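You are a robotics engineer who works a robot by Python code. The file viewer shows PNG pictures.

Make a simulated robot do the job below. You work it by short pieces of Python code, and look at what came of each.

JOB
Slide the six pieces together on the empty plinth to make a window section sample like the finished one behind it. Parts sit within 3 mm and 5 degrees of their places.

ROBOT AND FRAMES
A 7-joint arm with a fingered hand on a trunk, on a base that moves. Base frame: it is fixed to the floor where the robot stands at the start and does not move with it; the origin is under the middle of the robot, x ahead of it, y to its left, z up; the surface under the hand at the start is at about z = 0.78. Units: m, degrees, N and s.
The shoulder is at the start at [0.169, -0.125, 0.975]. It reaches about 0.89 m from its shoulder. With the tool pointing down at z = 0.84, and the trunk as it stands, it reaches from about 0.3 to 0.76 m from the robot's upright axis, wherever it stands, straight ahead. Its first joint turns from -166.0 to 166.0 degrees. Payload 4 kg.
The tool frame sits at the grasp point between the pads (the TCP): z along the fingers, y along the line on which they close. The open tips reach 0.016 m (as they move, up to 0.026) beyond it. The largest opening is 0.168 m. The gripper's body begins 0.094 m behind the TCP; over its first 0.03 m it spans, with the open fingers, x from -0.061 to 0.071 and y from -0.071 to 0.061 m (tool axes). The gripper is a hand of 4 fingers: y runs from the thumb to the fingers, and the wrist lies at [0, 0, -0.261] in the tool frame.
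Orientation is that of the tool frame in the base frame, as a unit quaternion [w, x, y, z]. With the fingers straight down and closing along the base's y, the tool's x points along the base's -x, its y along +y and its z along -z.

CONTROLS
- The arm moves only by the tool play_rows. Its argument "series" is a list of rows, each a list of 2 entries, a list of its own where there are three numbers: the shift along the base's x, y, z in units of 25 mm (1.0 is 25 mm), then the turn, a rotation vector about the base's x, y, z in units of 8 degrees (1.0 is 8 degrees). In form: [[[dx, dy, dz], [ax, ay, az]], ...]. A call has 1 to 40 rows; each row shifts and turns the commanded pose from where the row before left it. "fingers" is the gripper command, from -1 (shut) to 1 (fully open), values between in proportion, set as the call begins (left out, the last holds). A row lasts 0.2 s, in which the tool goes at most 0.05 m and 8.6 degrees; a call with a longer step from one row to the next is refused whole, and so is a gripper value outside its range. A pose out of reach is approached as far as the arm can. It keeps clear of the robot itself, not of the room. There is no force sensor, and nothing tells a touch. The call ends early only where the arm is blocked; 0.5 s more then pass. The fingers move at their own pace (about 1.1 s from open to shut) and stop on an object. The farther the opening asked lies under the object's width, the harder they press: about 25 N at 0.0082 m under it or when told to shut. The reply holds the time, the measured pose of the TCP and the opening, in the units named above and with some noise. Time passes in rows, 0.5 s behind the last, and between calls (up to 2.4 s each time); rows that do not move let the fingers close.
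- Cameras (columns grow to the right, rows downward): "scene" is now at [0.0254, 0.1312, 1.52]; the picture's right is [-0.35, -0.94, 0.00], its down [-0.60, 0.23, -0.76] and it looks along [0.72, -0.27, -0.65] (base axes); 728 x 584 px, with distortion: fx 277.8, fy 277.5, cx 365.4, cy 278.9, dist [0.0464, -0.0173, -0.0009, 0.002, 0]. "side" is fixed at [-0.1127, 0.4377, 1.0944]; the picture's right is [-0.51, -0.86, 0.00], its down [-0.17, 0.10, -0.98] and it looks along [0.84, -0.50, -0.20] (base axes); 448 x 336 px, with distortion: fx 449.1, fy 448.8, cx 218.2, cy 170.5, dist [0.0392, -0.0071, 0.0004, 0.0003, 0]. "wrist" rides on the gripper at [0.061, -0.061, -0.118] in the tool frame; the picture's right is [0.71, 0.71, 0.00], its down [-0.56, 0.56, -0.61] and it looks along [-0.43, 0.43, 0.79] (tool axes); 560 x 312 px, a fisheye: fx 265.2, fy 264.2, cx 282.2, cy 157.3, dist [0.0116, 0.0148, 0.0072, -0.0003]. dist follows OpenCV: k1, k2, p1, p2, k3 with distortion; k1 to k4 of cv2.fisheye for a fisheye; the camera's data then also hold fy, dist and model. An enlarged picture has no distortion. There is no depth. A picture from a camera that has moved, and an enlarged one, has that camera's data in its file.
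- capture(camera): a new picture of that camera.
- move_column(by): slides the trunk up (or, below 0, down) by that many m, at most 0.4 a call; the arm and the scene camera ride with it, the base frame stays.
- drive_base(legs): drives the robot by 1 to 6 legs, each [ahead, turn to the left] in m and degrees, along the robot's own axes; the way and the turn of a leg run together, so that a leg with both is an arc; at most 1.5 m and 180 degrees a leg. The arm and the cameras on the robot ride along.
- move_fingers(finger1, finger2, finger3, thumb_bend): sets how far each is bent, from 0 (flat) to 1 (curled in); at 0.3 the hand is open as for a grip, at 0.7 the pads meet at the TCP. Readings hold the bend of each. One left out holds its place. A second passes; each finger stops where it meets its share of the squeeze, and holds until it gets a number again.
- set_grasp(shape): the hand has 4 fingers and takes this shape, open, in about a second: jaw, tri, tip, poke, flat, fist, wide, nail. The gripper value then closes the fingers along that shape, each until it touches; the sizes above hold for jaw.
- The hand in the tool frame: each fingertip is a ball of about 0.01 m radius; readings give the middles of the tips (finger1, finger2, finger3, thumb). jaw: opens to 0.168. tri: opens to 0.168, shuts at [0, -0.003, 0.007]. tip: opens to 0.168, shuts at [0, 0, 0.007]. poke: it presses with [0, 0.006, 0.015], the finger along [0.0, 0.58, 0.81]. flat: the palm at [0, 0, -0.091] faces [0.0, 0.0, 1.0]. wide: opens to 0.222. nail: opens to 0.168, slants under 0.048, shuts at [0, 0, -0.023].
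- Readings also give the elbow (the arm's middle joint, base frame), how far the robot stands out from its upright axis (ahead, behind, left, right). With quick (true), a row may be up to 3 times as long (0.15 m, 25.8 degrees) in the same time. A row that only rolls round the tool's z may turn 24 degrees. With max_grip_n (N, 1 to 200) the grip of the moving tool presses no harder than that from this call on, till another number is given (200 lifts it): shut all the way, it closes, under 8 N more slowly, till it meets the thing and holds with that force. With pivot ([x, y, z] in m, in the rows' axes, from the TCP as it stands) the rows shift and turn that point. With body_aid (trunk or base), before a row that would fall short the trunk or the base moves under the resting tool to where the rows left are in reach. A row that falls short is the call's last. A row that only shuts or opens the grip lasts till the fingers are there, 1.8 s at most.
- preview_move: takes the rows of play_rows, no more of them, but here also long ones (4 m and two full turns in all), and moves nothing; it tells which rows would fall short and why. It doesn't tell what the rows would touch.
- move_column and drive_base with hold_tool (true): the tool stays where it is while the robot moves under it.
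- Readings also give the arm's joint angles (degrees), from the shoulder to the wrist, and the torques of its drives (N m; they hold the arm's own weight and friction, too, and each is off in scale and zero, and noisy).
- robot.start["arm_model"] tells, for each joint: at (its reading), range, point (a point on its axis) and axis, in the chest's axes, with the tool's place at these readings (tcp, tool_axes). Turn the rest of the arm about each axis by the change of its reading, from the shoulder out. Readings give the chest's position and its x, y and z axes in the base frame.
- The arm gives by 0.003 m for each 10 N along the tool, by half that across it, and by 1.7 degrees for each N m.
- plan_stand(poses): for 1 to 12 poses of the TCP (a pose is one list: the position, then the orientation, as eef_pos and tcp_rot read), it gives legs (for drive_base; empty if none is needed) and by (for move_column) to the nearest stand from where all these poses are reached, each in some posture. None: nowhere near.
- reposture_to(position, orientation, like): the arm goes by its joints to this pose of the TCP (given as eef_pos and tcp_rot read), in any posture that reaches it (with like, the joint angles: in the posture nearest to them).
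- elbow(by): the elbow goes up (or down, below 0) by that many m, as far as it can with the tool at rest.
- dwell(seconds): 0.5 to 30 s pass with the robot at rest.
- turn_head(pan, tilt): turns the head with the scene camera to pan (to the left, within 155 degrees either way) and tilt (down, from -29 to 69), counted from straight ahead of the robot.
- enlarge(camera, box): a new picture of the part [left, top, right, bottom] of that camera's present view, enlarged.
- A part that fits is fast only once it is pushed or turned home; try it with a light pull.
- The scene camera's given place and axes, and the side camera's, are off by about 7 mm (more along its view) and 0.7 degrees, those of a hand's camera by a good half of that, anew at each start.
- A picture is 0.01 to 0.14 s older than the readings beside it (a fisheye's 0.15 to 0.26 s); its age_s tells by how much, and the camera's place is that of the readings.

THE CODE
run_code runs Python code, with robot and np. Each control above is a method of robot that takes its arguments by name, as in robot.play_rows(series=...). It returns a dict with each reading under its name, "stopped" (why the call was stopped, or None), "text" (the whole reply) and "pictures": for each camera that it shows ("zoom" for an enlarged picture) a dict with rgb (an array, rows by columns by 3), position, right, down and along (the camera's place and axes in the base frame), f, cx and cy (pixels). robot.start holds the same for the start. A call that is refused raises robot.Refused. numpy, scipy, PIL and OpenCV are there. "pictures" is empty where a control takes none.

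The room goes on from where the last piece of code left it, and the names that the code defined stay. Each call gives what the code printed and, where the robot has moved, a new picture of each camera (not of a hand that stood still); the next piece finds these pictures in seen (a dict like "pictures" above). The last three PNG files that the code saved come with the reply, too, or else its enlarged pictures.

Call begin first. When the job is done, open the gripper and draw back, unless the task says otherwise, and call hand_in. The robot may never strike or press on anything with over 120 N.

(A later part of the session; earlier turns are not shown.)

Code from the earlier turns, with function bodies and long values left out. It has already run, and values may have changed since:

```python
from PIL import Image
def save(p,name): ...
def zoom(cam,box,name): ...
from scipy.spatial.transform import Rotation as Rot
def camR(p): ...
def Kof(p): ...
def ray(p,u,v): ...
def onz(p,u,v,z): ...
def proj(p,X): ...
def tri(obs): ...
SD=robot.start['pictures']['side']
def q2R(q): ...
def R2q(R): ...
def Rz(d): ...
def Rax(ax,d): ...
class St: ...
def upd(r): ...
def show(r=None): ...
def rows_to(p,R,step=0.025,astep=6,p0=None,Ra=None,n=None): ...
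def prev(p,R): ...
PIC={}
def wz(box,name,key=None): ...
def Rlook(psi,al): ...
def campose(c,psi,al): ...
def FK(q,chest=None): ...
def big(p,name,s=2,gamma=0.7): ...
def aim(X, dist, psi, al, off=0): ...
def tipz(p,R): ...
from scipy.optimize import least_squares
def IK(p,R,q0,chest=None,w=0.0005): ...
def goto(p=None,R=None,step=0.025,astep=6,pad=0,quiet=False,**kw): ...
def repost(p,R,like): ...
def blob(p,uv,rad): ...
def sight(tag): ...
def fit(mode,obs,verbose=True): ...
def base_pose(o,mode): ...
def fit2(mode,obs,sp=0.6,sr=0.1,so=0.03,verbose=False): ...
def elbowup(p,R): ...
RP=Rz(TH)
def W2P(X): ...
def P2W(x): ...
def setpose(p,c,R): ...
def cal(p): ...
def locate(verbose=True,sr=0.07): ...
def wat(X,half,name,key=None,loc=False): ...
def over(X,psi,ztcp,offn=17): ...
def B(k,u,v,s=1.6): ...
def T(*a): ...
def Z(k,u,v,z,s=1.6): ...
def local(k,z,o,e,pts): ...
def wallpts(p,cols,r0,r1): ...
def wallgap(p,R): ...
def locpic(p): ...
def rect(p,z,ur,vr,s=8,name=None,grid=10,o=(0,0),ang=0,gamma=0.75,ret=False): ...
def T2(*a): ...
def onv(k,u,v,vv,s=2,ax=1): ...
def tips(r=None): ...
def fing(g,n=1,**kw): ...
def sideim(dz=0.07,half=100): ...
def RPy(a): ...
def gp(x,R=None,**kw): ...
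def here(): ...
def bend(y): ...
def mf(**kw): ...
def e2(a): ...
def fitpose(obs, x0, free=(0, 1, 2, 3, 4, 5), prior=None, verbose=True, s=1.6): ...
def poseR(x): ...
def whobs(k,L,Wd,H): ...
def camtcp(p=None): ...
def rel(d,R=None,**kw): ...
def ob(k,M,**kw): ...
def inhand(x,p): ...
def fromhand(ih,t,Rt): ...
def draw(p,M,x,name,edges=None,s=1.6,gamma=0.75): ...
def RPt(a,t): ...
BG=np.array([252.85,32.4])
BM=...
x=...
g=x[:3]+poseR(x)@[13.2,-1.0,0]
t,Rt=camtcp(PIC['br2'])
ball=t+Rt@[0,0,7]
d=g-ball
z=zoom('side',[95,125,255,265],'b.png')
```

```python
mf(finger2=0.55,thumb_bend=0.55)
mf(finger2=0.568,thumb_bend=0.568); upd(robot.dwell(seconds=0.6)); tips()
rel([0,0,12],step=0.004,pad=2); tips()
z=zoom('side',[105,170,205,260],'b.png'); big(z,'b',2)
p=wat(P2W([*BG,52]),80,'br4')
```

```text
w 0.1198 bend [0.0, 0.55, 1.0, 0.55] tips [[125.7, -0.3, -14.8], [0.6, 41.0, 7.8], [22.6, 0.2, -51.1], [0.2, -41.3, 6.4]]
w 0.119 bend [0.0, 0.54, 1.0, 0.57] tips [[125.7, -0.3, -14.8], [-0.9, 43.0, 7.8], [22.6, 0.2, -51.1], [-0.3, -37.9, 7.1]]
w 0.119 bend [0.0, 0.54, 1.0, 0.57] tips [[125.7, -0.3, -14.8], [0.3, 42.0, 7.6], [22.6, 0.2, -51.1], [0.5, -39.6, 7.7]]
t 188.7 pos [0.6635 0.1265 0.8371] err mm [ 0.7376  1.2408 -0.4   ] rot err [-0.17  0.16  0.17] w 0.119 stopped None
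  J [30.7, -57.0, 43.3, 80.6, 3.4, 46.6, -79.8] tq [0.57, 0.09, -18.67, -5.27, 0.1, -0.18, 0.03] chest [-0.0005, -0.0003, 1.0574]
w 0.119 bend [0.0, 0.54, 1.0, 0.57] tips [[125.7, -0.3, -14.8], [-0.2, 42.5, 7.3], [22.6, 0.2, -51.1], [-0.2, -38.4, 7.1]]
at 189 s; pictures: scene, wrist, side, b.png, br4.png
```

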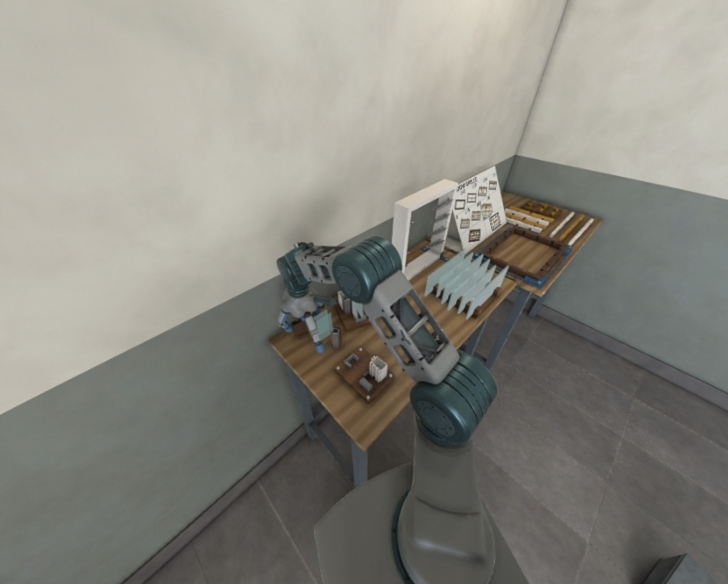

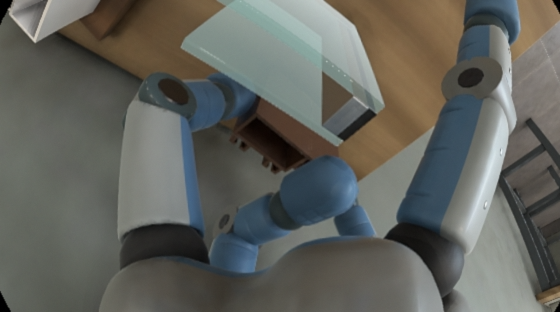

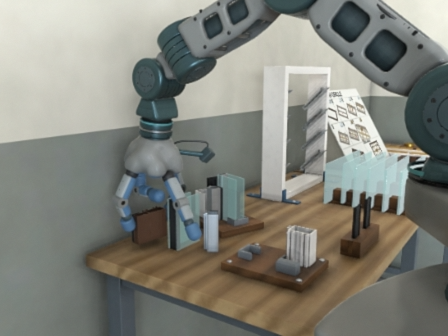

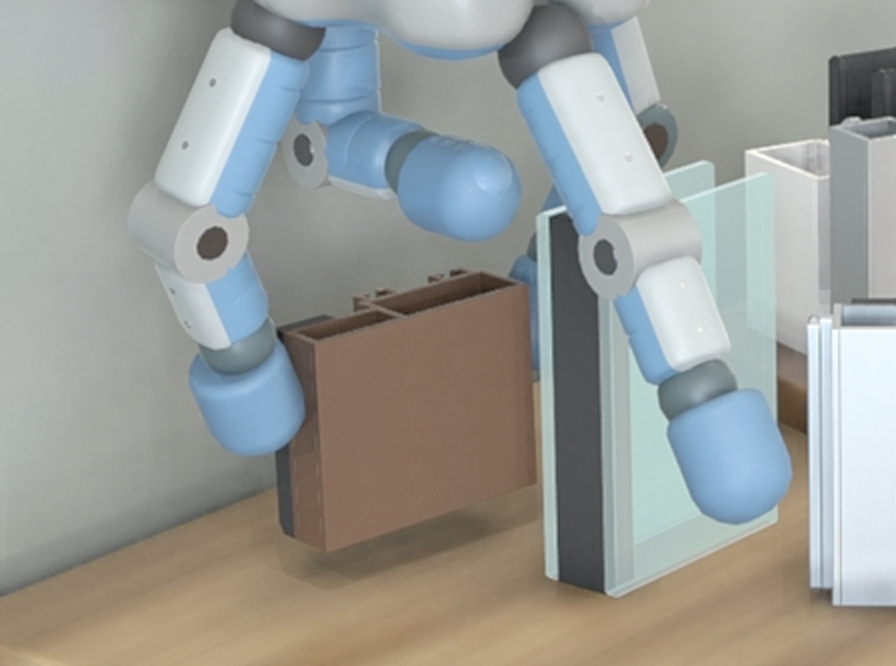

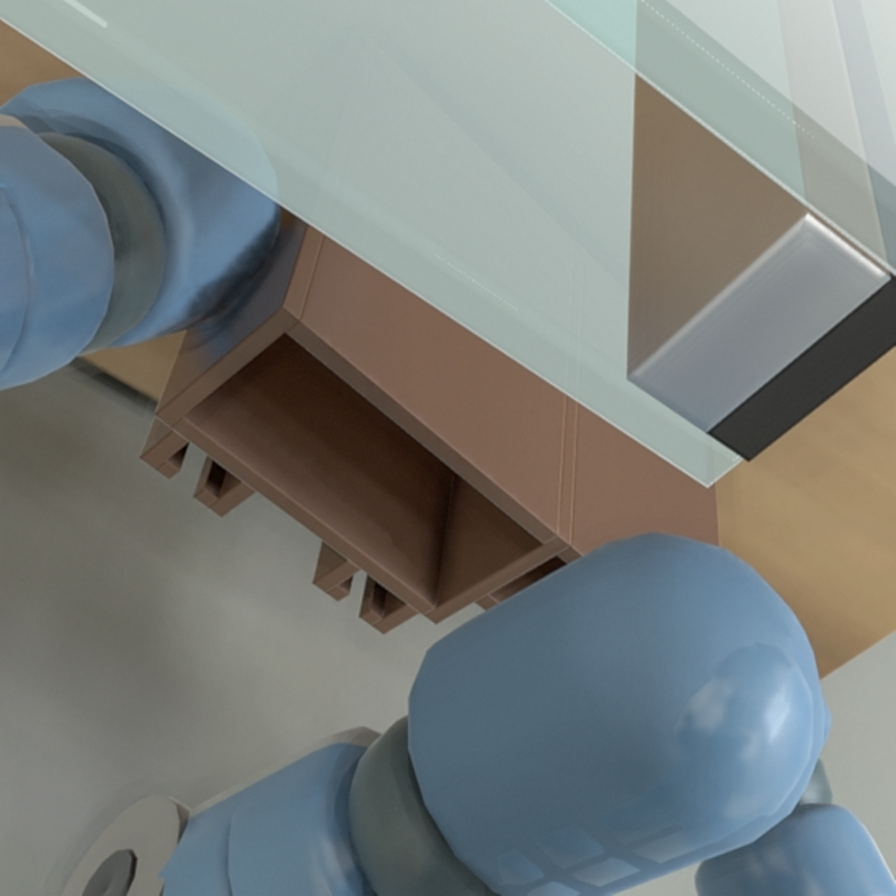

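```python
rel([0,0,115],step=0.012,quiet=True)
gp([150,35,175],step=0.02,quiet=True)
gp([-23,27,160],RPt(-90,10),step=0.015,astep=5,quiet=True)
gp([-24,25.5,90],step=0.012,pad=3); tips()
locate()
BT=np.array([-34.2,26.75])
p=wat(P2W([-22,27,65]),85,'br5',loc=True)
z=zoom('side',[245,200,335,290],'b.png'); big(z,'b',2)
```

```text
t 198.5 pos [0.4157 0.0077 0.868 ] err mm [ 0.9853  2.1269 -1.5   ] rot err [ 0.2   0.04 -0.18] w 0.119 stopped None
  J [43.7, -84.0, 4.0, 134.2, 13.2, 43.6, 6.9] tq [1.01, -0.09, -9.26, -4.29, 0.39, 0.1, 0.01] chest [0.0006, 0.0005, 1.056]
w 0.119 bend [0.0, 0.54, 1.0, 0.57] tips [[125.7, -0.3, -14.8], [-0.2, 42.5, 7.3], [22.6, 0.2, -51.1], [-0.2, -38.4, 7.1]]
n 2 tcpP [-22.13  27.19  88.57] true-cmd [ 0.37  0.44 -0.93] rot [ 0.19 -0.11 -0.11] corr [ 0.39  0.06 -0.36  0.   -0.01 -0.02] res 0.1
at 199 s; pictures: scene, wrist, side, br5.png, b.png
```

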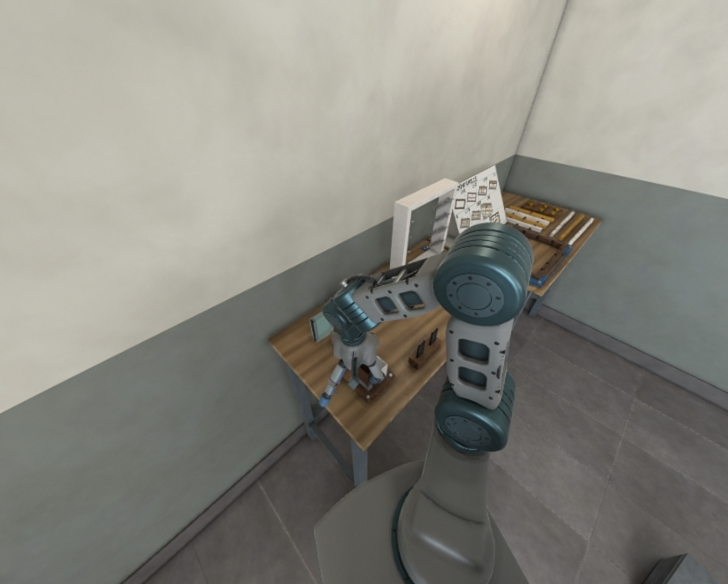

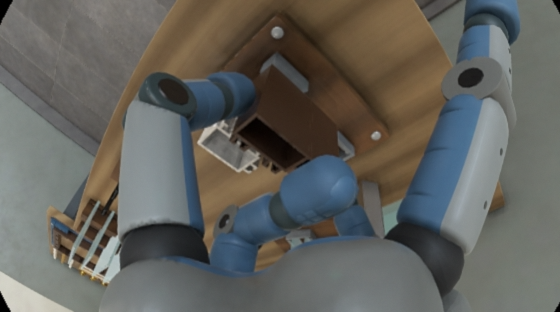

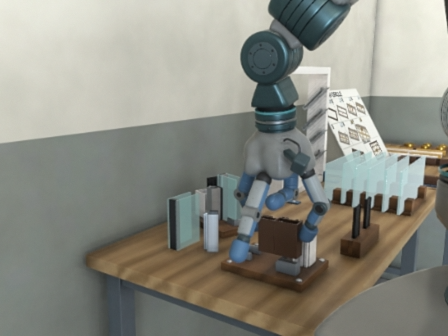

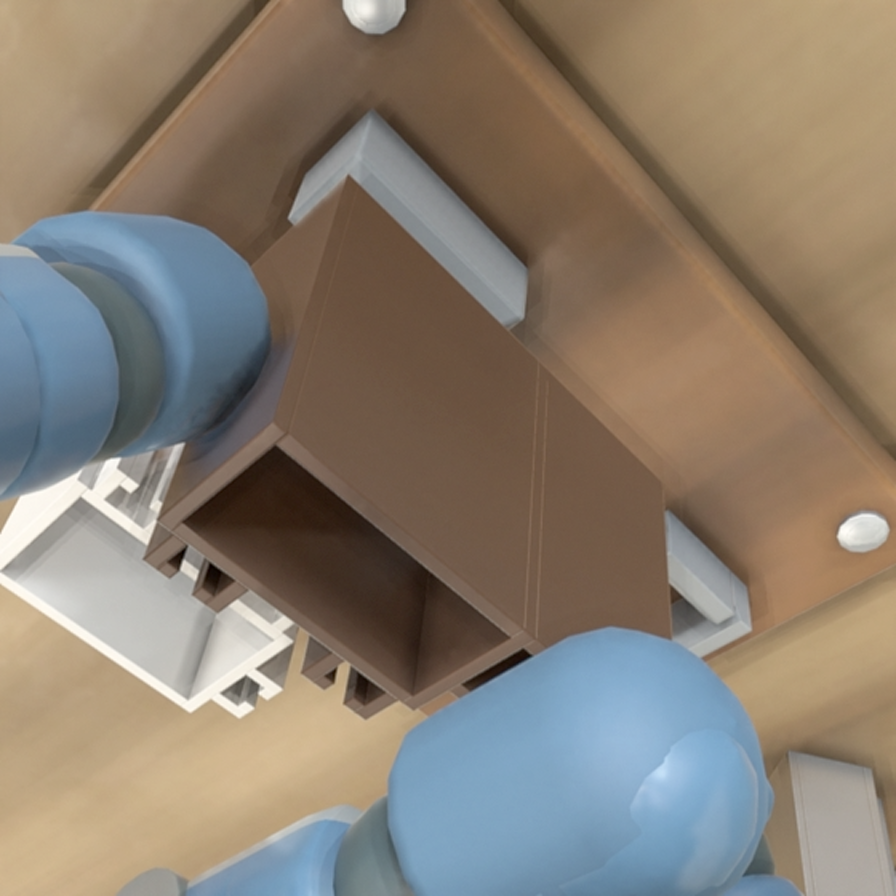

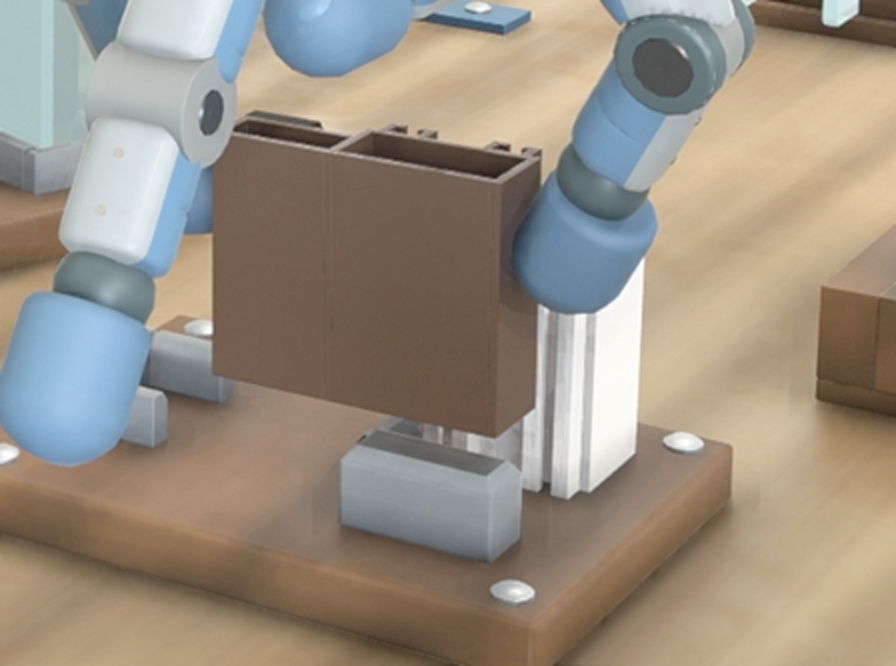

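```python
zs=robot.enlarge(camera='side',box=[215,235,335,295])['pictures']['zoom']; PIC['sd0']=zs
pts=[((107,305),(62.5,46,13.3)),((312,179),(62.5,-46,13.3)),((798,294),(-62.5,-46,13.3)),((625,445),(-62.5,46,13.3)),((603,414),(-52,34.5,13)),((603,338),(-52,34.5,27)),((452,376),(-16.4,34.5,13)),((170,274),(61.4,22,13))]
c0=np.array(zs['position']); Rc0=Rot.from_matrix(camR(zs)).as_matrix()
def res(x):
    p=setpose(zs,c0+x[:3]/1000,Rot.from_rotvec(np.radians(x[3:])).as_matrix()@Rc0)
    out=[]
    for (u,v),X in pts: out+=list((proj(p,P2W(X))[0]*2+0.5-[u,v])/0.8)
    return np.r_[out,x[:3]/7,x[3:]/0.7]
s=least_squares(res,np.zeros(6)); print(s.x,s.fun.round(1))
SIDE=(c0+s.x[:3]/1000,Rot.from_rotvec(np.radians(s.x[3:])).as_matrix()@Rc0)
SDc=setpose(SD,*SIDE)
def sat(Xp,half,name,key=None):
    u,v=proj(SDc,P2W(Xp))[0]; h=half*0.75
    p=robot.enlarge(camera='side',box=[int(round(a)) for a in [u-half,v-h,u+half,v+h]])['pictures']['zoom']
    p=setpose(p,*SIDE); p['s']=2; PIC[key or name]=p
    if name: big(p,name,2,0.7)
    return p
p=setpose(z,*SIDE); p['s']=2; PIC['sb5']=p
ow=ob('br5',BM,A=(273,422),C=(157,521),D=(416,709),S1=(143,558),S4=(366,719),Ab=(349,175),Bb=(664,487))
os_=ob('sb5',BM,A=(500,183),Ab=(495,437),Bb=(213,372),Cb=(535,407))
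x=fitpose(ow,[*BT,43,0,0,0]); x=fitpose(ow+os_,[*BT,43,0,0,0])
```

```text
[ 2.5264 -1.8085 -1.7724  0.2982 -0.1439 -0.1614] [ 0.8  0.9  0.6  2.4  1.  -1.6  1.5 -3.1 -0.5 -3.6  2.  12.2 -4.4 -6.  -1.3 -1.1  0.4 -0.3 -0.3  0.4 -0.2 -0.2]
pose [-33.33  27.67  41.73  -0.23   0.12   0.22] res [0.24 0.26 0.39 0.12 0.27 0.36 0.48]
pose [-33.22  27.23  41.06  -0.21   0.2    0.34] res [0.26 0.3  0.3  0.13 0.04 0.37 0.77 0.19 0.28 0.04 0.55]
at 199 s; pictures: 511_zoom.png
```

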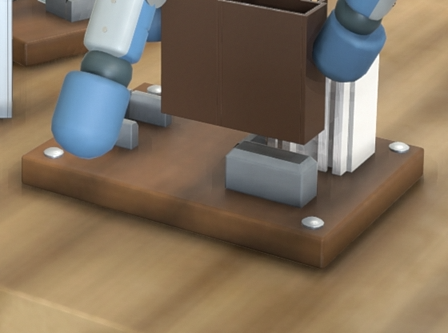

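```python
pts=[q for i,q in enumerate(pts) if i!=5]
s=least_squares(res,np.zeros(6)); print(s.x,s.fun.round(1))
SIDE=(c0+s.x[:3]/1000,Rot.from_rotvec(np.radians(s.x[3:])).as_matrix()@Rc0); SDc=setpose(SD,*SIDE)
PIC['sb5']=setpose(PIC['sb5'],*SIDE)
x=fitpose(ow+os_,[*BT,43,0,0,0]); IH=inhand(x,PIC['br5'])
def now(IH):
    t,Rt=locate(verbose=False); return fromhand(IH,W2P(t),RP.T@Rt)
def servo(IH,tgt,z,tol=0.45,n=3,step=0.004):
    for i in range(n):
        x=now(IH); d=np.array([tgt[0]-x[0],tgt[1]-x[1],z-x[2]]); print('  at',x.round(2))
        if np.abs(d[:2]).max()<tol and abs(d[2])<1: return x
        rel(d,step=step,pad=2,quiet=True)
    x=now(IH); print('  at',x.round(2)); return x
servo(IH,BT,32)
rel([0,0,-10],step=0.002,pad=2); x=now(IH); print(x); tips()
p=wat(P2W([-22,27,50]),85,'br6',loc=True); draw(p,BM,x,'br6')
p=sat([-20,27,45],50,'sb6'); draw(p,BM,x,'sb6',s=2)
```

```text
[ 4.9996 -0.4845  4.233   0.4033  0.316  -0.2803] [ 1.8  1.6  0.4  0.8  0.2  0.2  2.1  1.4 -0.   0.3 -3.8 -3.3 -0.7 -1.   0.7 -0.1  0.6  0.6  0.5 -0.4]
pose [-33.54  27.87  41.96  -0.18   0.36   0.05] res [0.15 0.2  0.42 0.19 0.32 0.27 0.6  0.33 0.18 0.32 0.31]
  at [-33.54  27.88  41.94  -0.18   0.36   0.04]
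  at [-32.66  27.3   32.44  -0.15   0.37   0.06]
  at [-34.04  27.28  32.16  -0.29   0.25   0.08]
  at [-34.64  27.27  32.1   -0.29   0.31   0.07]
t 202.5 pos [0.4155 0.0054 0.848 ] err mm [ 2.0143  2.8141 -0.9617] rot err [ 0.2   0.04 -0.18] w 0.119 stopped None
  J [43.7, -83.5, 7.1, 135.6, 12.3, 39.1, 7.7] tq [0.93, -0.09, -9.66, -3.91, 0.43, 0.11, 0.0] chest [0.0006, 0.0005, 1.056]
[-34.4123  26.214   21.9511  -0.3177   0.3442   0.0814]
w 0.119 bend [0.0, 0.54, 1.0, 0.57] tips [[125.7, -0.3, -14.8], [-0.2, 42.5, 7.3], [22.6, 0.2, -51.1], [-0.2, -38.4, 7.1]]
at 203 s; pictures: scene, wrist, side, br6.png, sb6.png
```

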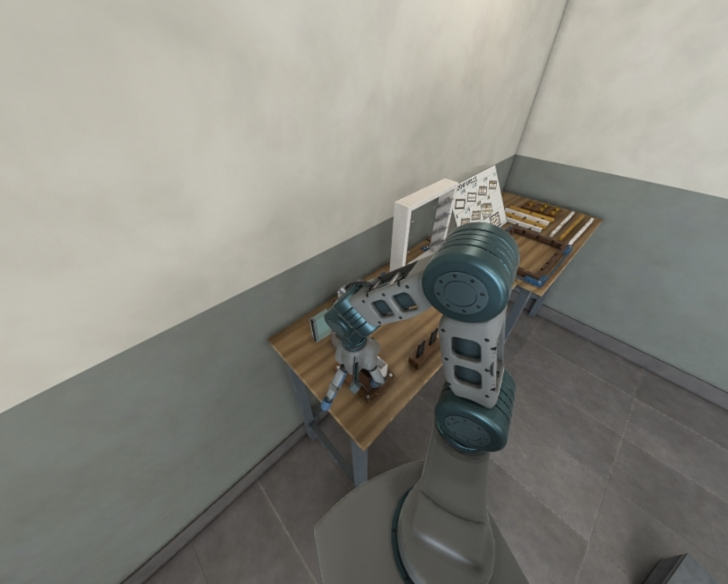

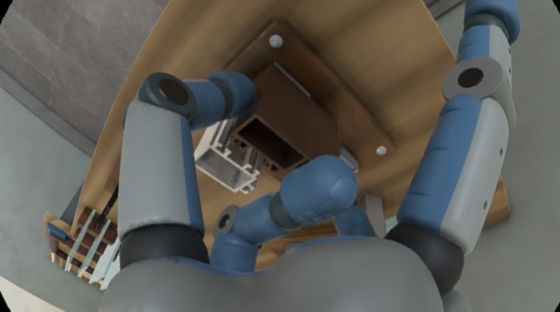

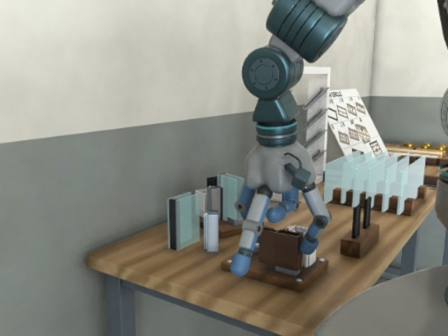

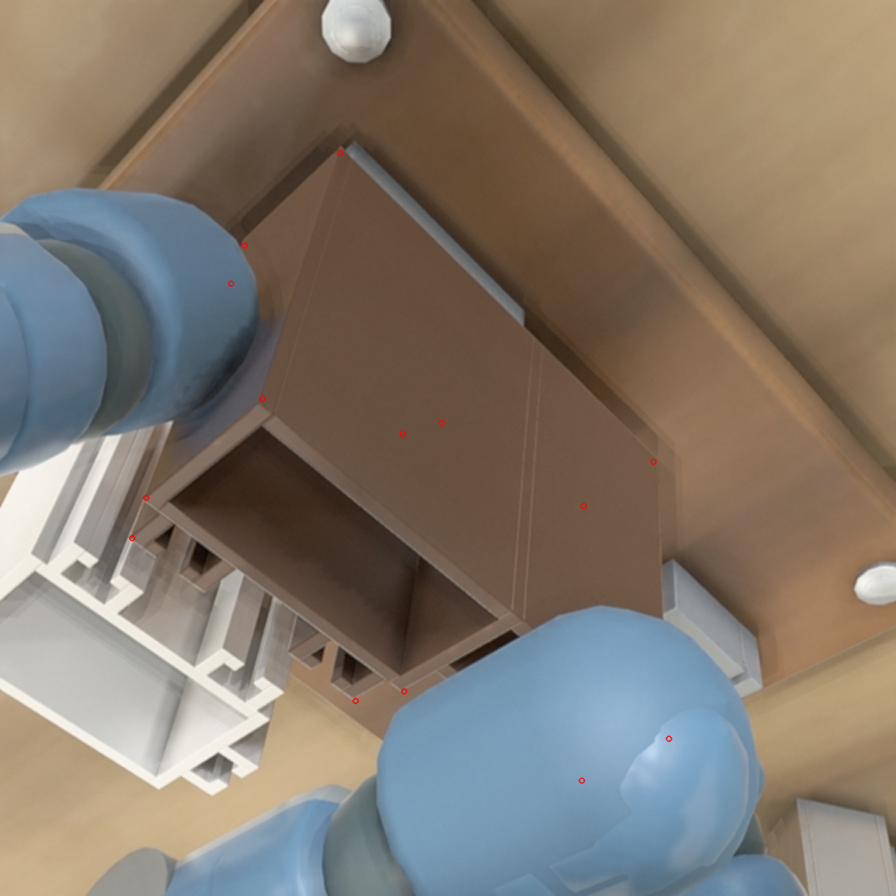

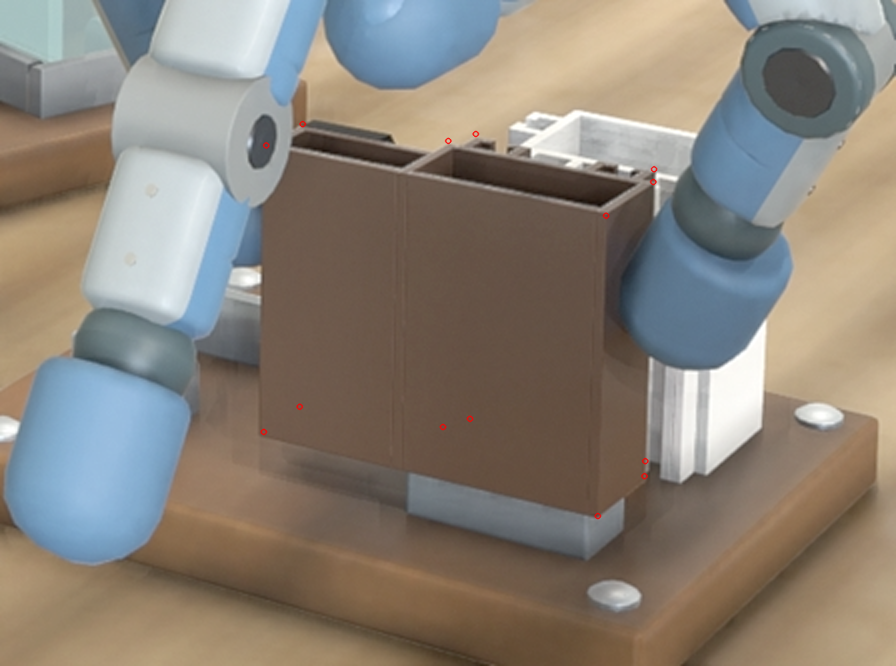

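```python
rel([0,0.3,-8.3],step=0.002,pad=2); print(now(IH)); tips()
mf(finger2=0.50,thumb_bend=0.50)
rel([0,0,70],step=0.01,quiet=True)
goto(R=RPy(-90),quiet=True)
upd(robot.set_grasp(shape='jaw')); fing(1,2); tips()
gp([-10,0,150],RPy(-135),pad=3,astep=8); locate()
p=wat(P2W([-25,0,60]),62,'as0',loc=True)
p=sat([-20,10,45],50,'sb7')
```

```text
t 204.0 pos [0.4148 0.0057 0.8406] err mm [ 1.4388  2.8411 -0.0617] rot err [ 0.23 -0.11 -0.11] w 0.119 stopped None
  J [43.6, -83.4, 8.5, 136.2, 12.0, 37.2, 8.3] tq [0.52, 0.61, -8.91, -3.66, 0.36, 0.19, 0.0] chest [0.0006, 0.0005, 1.0561]
[-34.6762  26.4964  13.4396  -0.1977   0.2594   0.1245]
w 0.119 bend [0.0, 0.54, 1.0, 0.57] tips [[125.7, -0.3, -14.8], [-0.2, 42.5, 7.3], [22.6, 0.2, -51.1], [-0.2, -38.4, 7.1]]
w 0.1233 bend [0.0, 0.5, 1.0, 0.5] tips [[125.7, -0.3, -14.8], [-0.7, 52.1, 6.7], [22.6, 0.2, -51.1], [-0.4, -51.3, 5.8]]
w 0.1676 bend [0.3, 0.3, 0.3, 0.3] tips [[94.3, -0.3, 6.6], [0.1, 94.1, 7.6], [-94.2, -0.4, 6.5], [0.0, -92.9, 7.2]]
t 211.2 pos [ 0.4407 -0.0089  0.9269] err mm [ 2.662   2.9129 -2.6   ] rot err [-0.22  0.12 -0.05] w 0.1676 stopped None
  J [51.7, -75.5, 1.7, 121.5, 0.2, 57.0, 44.3] tq [0.84, -0.19, -9.59, -4.74, -0.01, -0.02, -0.04] chest [0.0006, 0.0005, 1.0565]
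n 3 tcpP [ -6.71   2.87 148.64] true-cmd [ 1.79  1.62 -0.86] rot [-0.01 -0.05 -0.21] corr [-0.03  0.49 -0.07  0.09  0.02 -0.11] res 0.5
at 211 s; pictures: scene, wrist, side, as0.png, sb7.png
```

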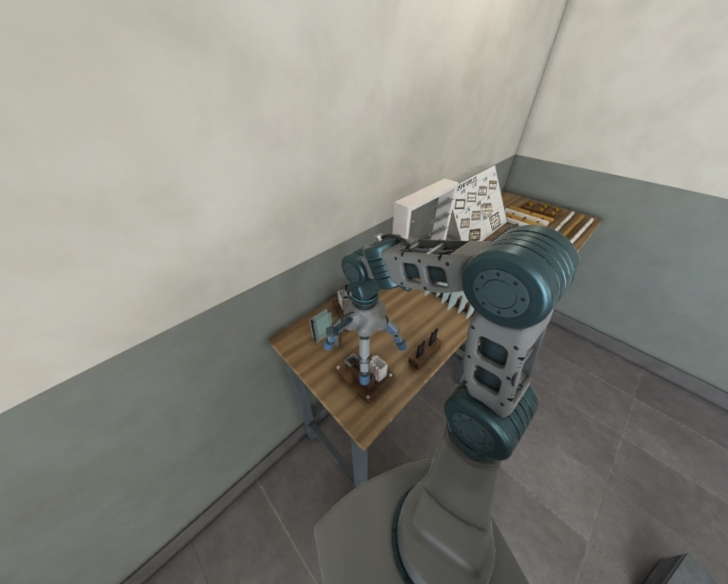

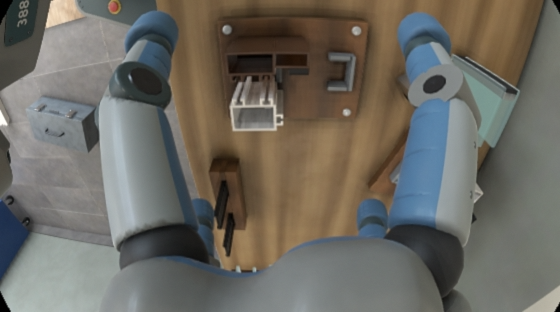

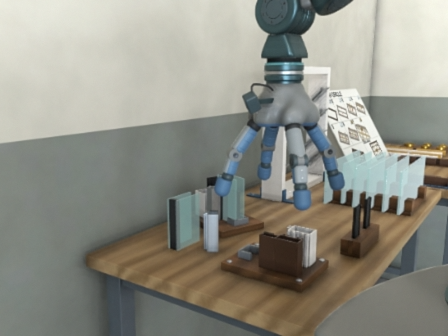

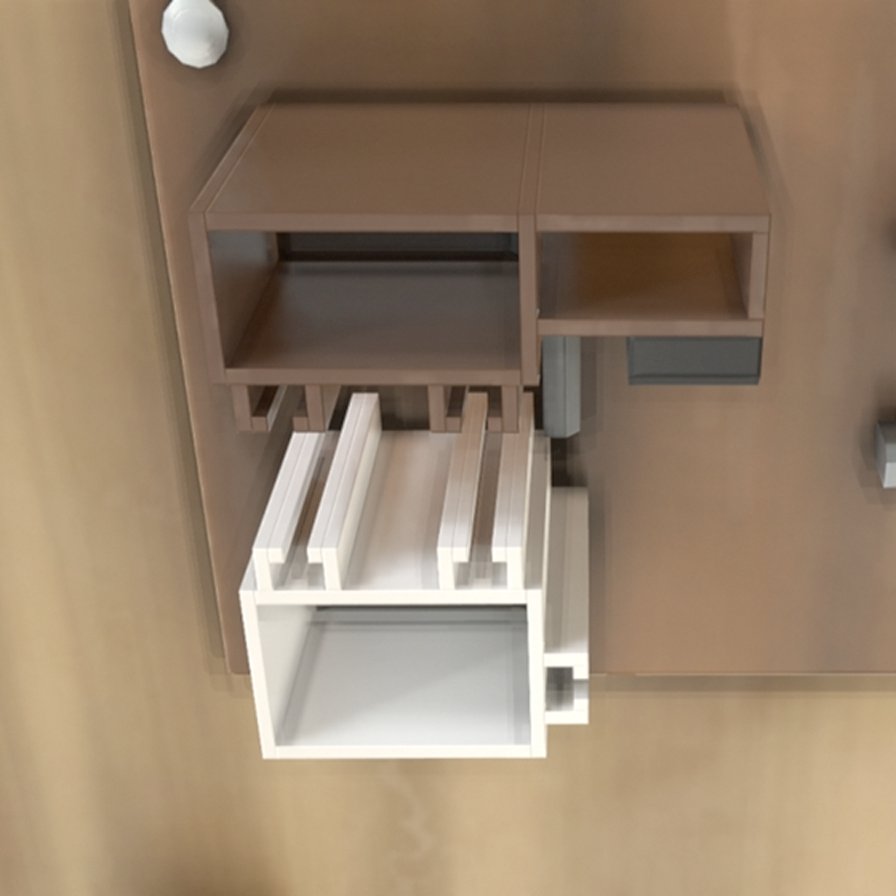

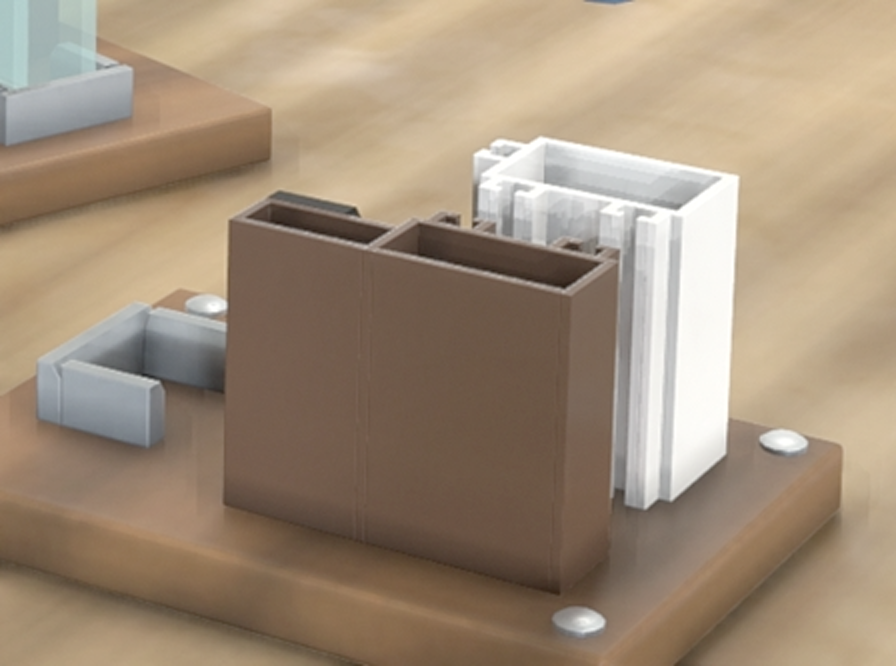

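```python
gp([-20,-10,150],RPy(45),pad=3,astep=8); locate()
p=wat(P2W([-25,0,60]),62,'as1',loc=True)
im=np.hstack([rect(PIC[k],68,(-58,-4),(-40,40),12,grid=5,gamma=0.65) for k in ['as0','as1']]); Image.fromarray(im).save('a.png')
```

```text
t 216.5 pos [ 0.4353 -0.0225  0.9285] err mm [ 2.2076  2.562  -1.    ] rot err [0.19 0.13 0.11] w 0.1676 stopped None
  J [56.3, -78.1, 2.3, 120.8, -0.3, 57.0, -137.4] tq [0.44, -0.08, -9.59, -4.97, 0.02, -0.01, 0.09] chest [0.0006, 0.0005, 1.0565]
n 3 tcpP [-17.28  -9.16 148.36] true-cmd [ 1.22 -0.41 -1.14] rot [0.18 0.01 0.05] corr [ 0.63 -0.3   0.9   0.03 -0.07  0.04] res 0.3
at 217 s; pictures: scene, wrist, side, as1.png, a.png
```

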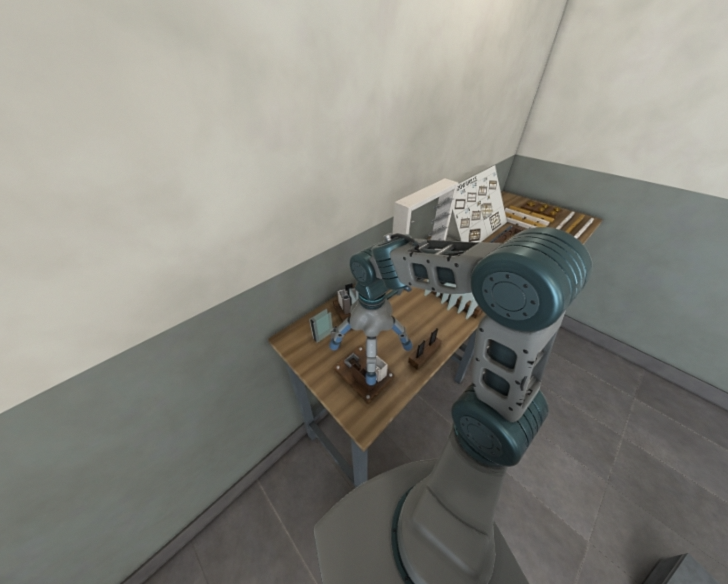

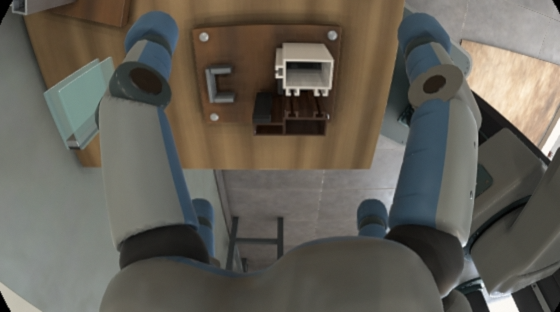

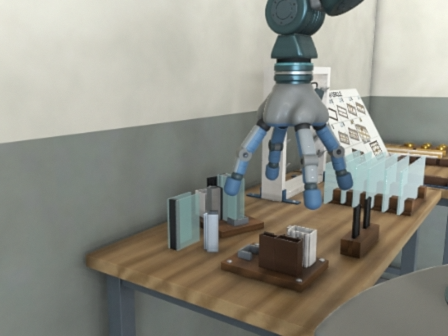

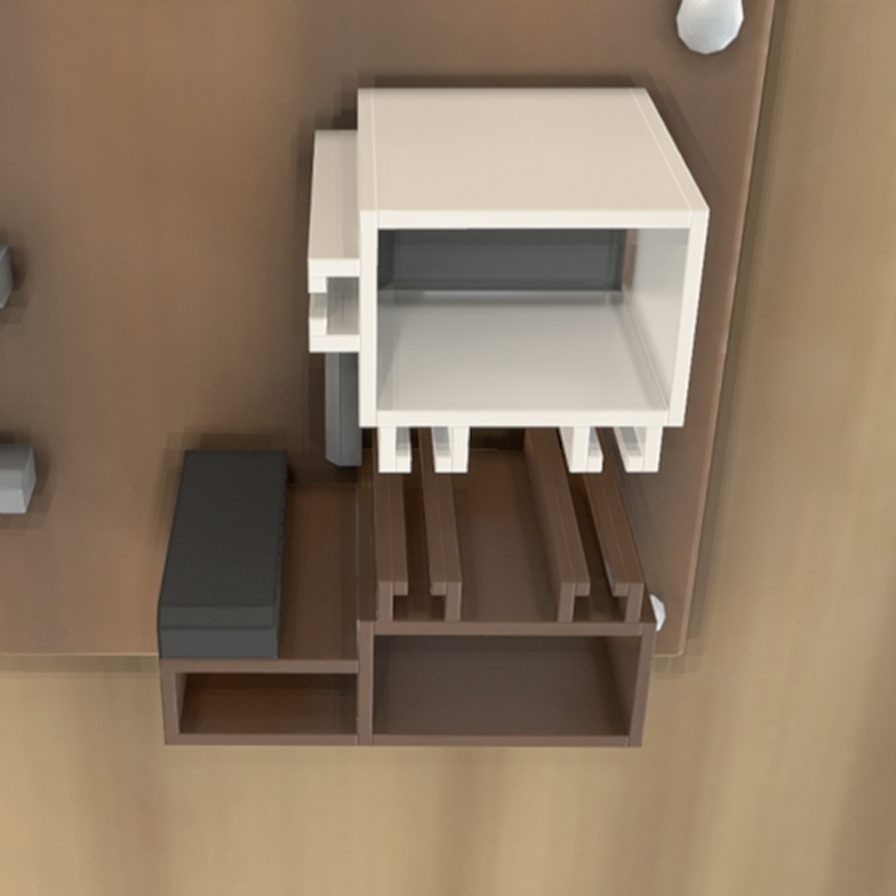

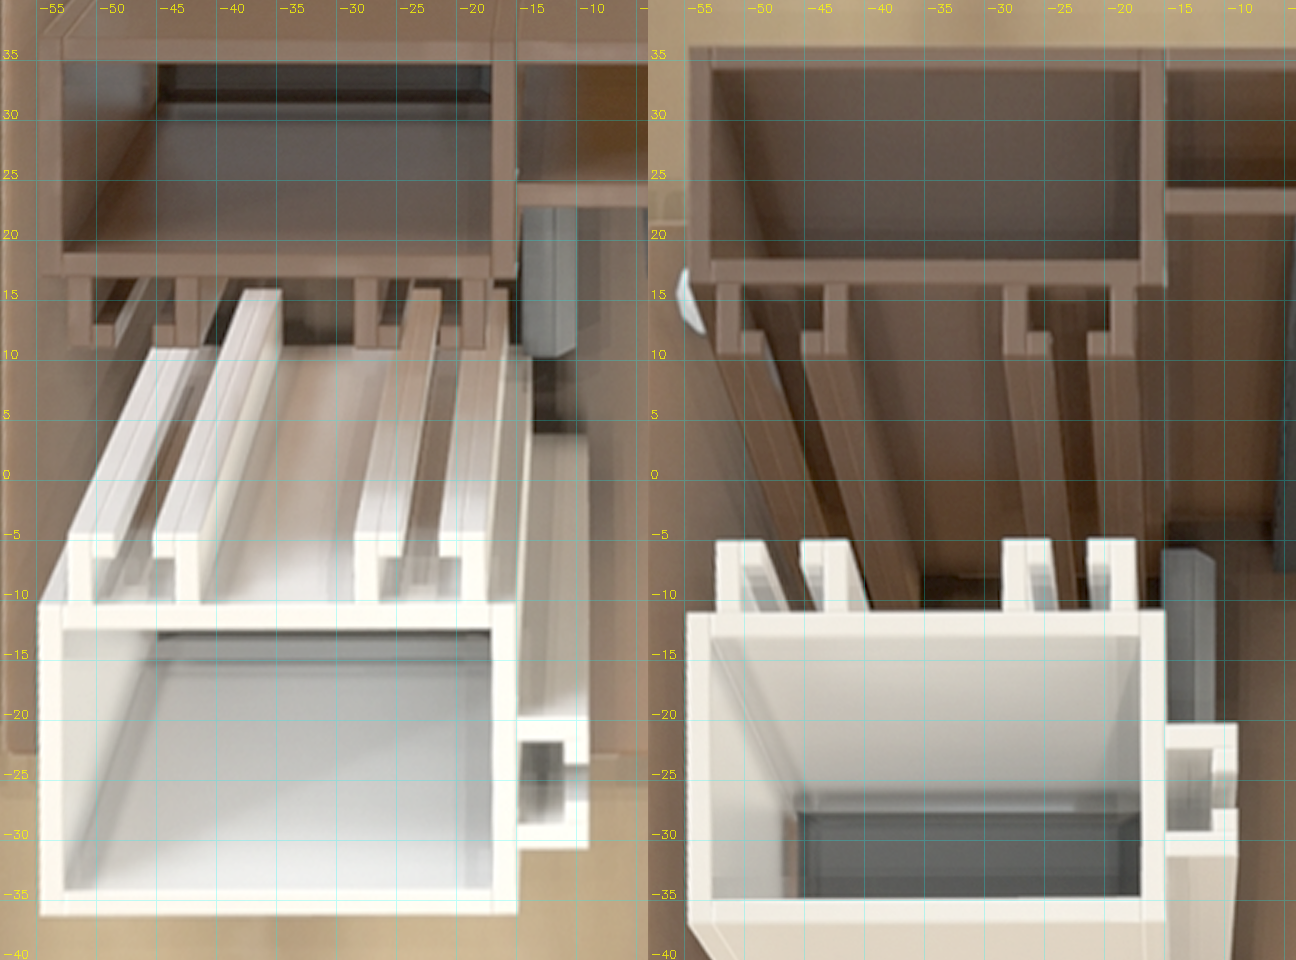

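```python
def gw(w): return w/84.0-1     # gripper value for an opening in mm
upd(robot.set_grasp(shape='tip')); fing(gw(36),4); tips()
S1=np.array([-86.3,-150.5])
gp([-60,-100,165],RPy(0),astep=8,quiet=True)
gp([S1[0]-1.5,S1[1]-1,125],pad=3,step=0.015)
print(camtcp()[0])
p=wat(P2W([*S1,62]),52,'s1a')
p=sat([*S1,70],40,'s1s')
```

```text
w 0.0361 bend [0.04, 0.62, 0.04, 0.61] tips [[124.2, -0.1, -13.1], [-0.5, 27.4, 7.0], [-124.6, -0.1, -13.2], [-0.1, -26.8, 6.5]]
t 223.8 pos [ 0.4332 -0.1798  0.9031] err mm [ 3.0407  2.1393 -1.4   ] rot err [ 0.34  0.07 -0.04] w 0.0361 stopped None
  J [71.6, -67.3, 8.1, 119.2, -0.4, 52.9, -118.4] tq [0.85, 0.05, -10.54, -4.67, 0.11, -0.04, 0.01] chest [0.0006, 0.0004, 1.056]
[ -84.2686 -148.7812  124.8209]
at 224 s; pictures: scene, wrist, side, s1a.png, s1s.png
```

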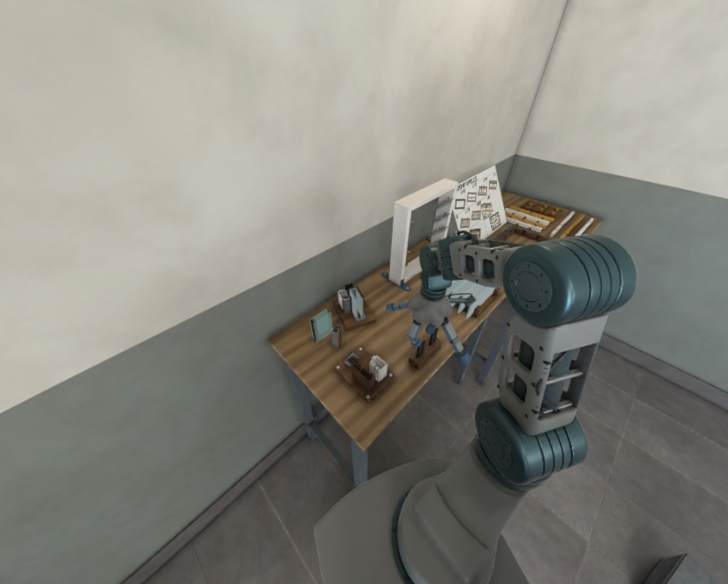

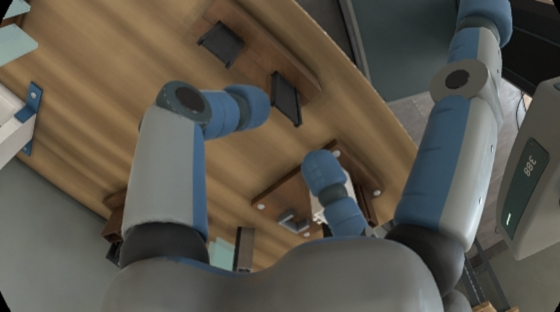

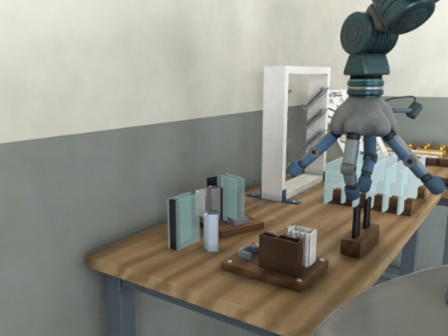

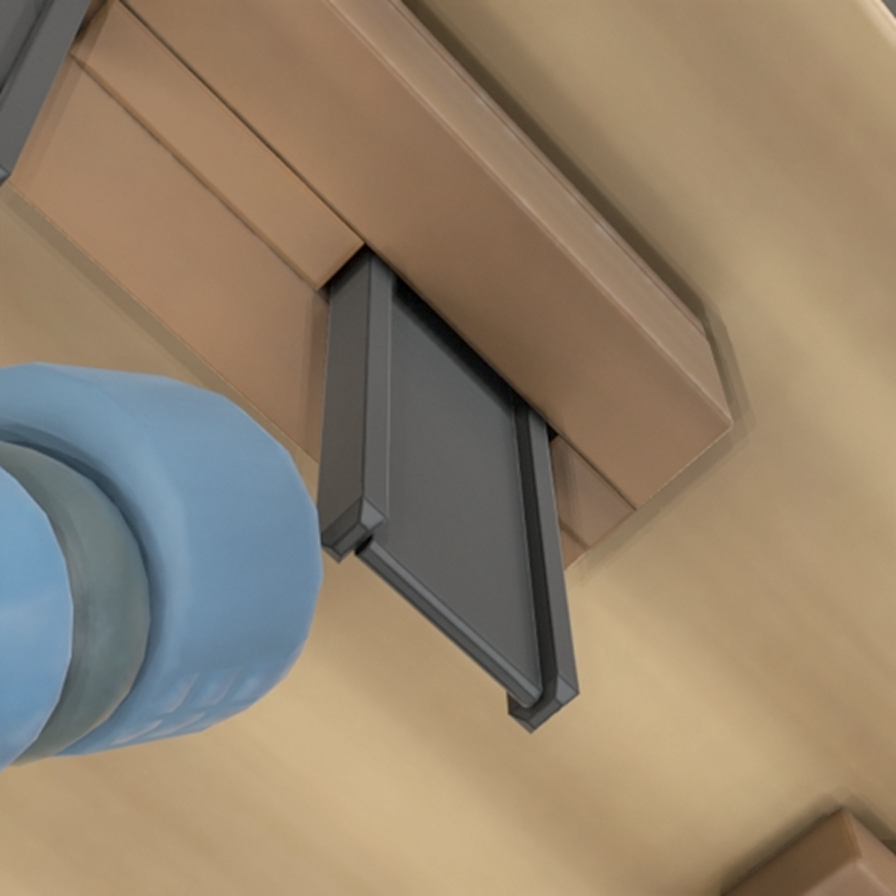

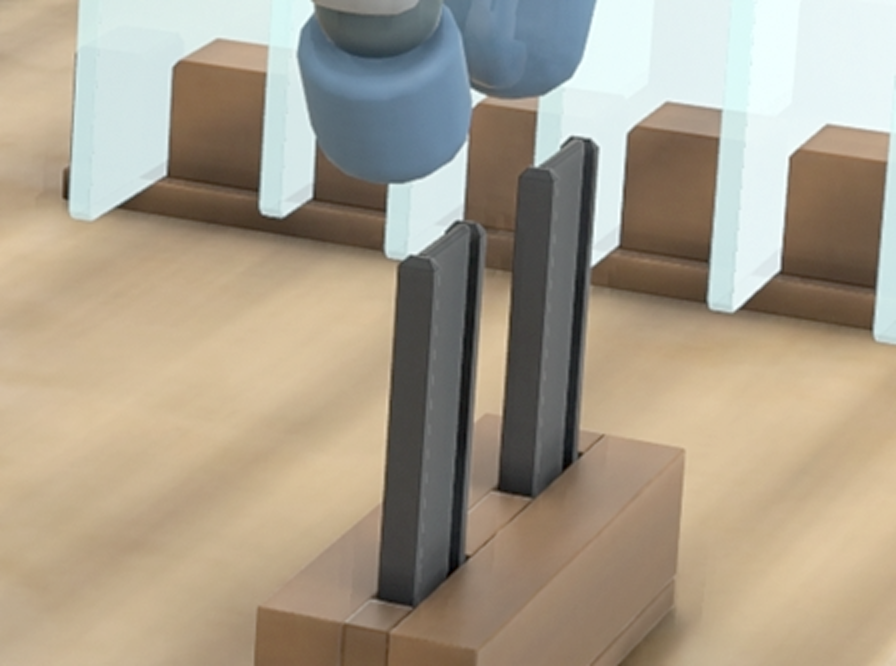

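```python
def smodel(hw=13.25,t=2.9,H=80,c=2.0,hd=2.6):
    M={}
    for nx,sx in (('m',-1),('p',1)):
        for ny,sy in (('m',-1),('p',1)):
            M['t'+nx+ny]=(sx*t,sy*hw,H-c); M['b'+nx+ny]=(sx*t,sy*hw,c)
            M['ti'+nx+ny]=(sx*t,sy*(hw-hd),H-c); M['bi'+nx+ny]=(sx*t,sy*(hw-hd),c)
    M['cm']=(0,-(hw-hd/2),H); M['cp']=(0,hw-hd/2,H)
    return M
SM=smodel()
o1=ob('s1a',SM,tmm=(365,496),tpm=(321,540),tmp=(579,692),tpp=(531,732),tipp=(507,710))
o2=ob('s1s',SM,tpp=(398,268),tmp=(434,270),tmm=(485,232))
x=fitpose(o1,[*S1,5,0,0,0],free=(0,1,2,5)); x=fitpose(o1,[*S1,5,0,0,0],free=(0,1,5)); x2=fitpose(o1+o2,[*S1,5,0,0,0],free=(0,1,2,5))
print(camtcp(PIC['s1a'])[0])
```

```text
pose [ -84.09 -148.09    6.6     0.      0.     -0.39] res [0.17 0.19 0.15 0.2  0.37]
pose [ -83.5  -147.42    5.      0.      0.     -0.34] res [0.26 0.12 0.26 0.31 0.29]
pose [ -84.67 -148.41    7.07    0.      0.     -0.02] res [0.44 0.31 0.47 0.52 0.57 0.86 0.57 0.62]
[ -84.2686 -148.7812  124.8209]
at 224 s; pictures: none, as the robot has not moved
```

```python
locate()
for k,uv in (('s1a',(733,428)),('st2',(617,590))): print(k,Z(k,*uv,27.5), Z(k,*uv,30))
print(T(('s1a',733,428),('st2',617,590),('st0',240,197)))
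print(T(('st2',617,590),('st0',240,197),('st1',657,212)))
for k,uv in (('s1a',(543,708)),('st2',(488,762)),('st0',(392,279)),('st1',(704,501))): print(k,Z(k,*uv,86))
for k,uv in (('s1a',(356,530)),('st2',(373,657)),('st0',(522,422)),('st1',(568,620))): print(k,Z(k,*uv,86))
Image.fromarray(np.zeros((8,8,3),np.uint8)).save('n.png')
```

```text
n 3 tcpP [ -84.74 -150.21  123.99] true-cmd [ 1.56  0.04 -0.51] rot [ 0.36 -0.04 -0.02] corr [-0.2  -1.38 -0.83 -0.03 -0.09 -0.13] res 1.1
s1a [-101.596  -119.7773   27.5   ] [-102.0794 -120.8525   30.    ]
st2 [-103.3905 -122.6628   27.5   ] [-103.9866 -123.6776   30.    ]
(array([-103.19, -122.37,   30.39]), array([1.54, 1.56, 0.22]))
(array([-103.85, -122.52,   27.29]), array([0.5 , 0.16, 0.4 ]))
s1a [ -84.0684 -136.398    86.    ]
st2 [ -86.0957 -139.188    86.    ]
st0 [ -86.6385 -138.3995   86.    ]
st1 [ -86.1752 -138.1314   86.    ]
s1a [ -84.7039 -160.2465   86.    ]
st2 [ -86.2125 -162.8577   86.    ]
st0 [ -86.6855 -162.1731   86.    ]
st1 [ -86.1496 -162.1421   86.    ]
at 224 s; pictures: n.png
```

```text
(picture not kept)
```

```python
rel([0.3,0.6,-40],step=0.006,pad=3); print(camtcp()[0]); tips()
p=wat(P2W([*S1,62]),56,'s1b')
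p=sat([*S1,70],40,'s1t')
```

```text
t 225.9 pos [ 0.4335 -0.1794  0.8648] err mm [3.3169 1.8689 0.3   ] rot err [ 0.34  0.07 -0.04] w 0.0361 stopped None
  J [71.4, -67.2, 12.9, 122.2, -0.3, 45.1, -118.4] tq [0.9, -0.14, -11.64, -4.33, 0.02, 0.05, 0.03] chest [0.0006, 0.0004, 1.056]
[ -84.3689 -149.6418   83.738 ]
w 0.0361 bend [0.04, 0.62, 0.04, 0.61] tips [[124.2, -0.1, -13.1], [-0.5, 27.4, 7.0], [-124.6, -0.1, -13.2], [-0.1, -26.8, 6.5]]
at 226 s; pictures: scene, wrist, side, s1b.png, s1t.png
```

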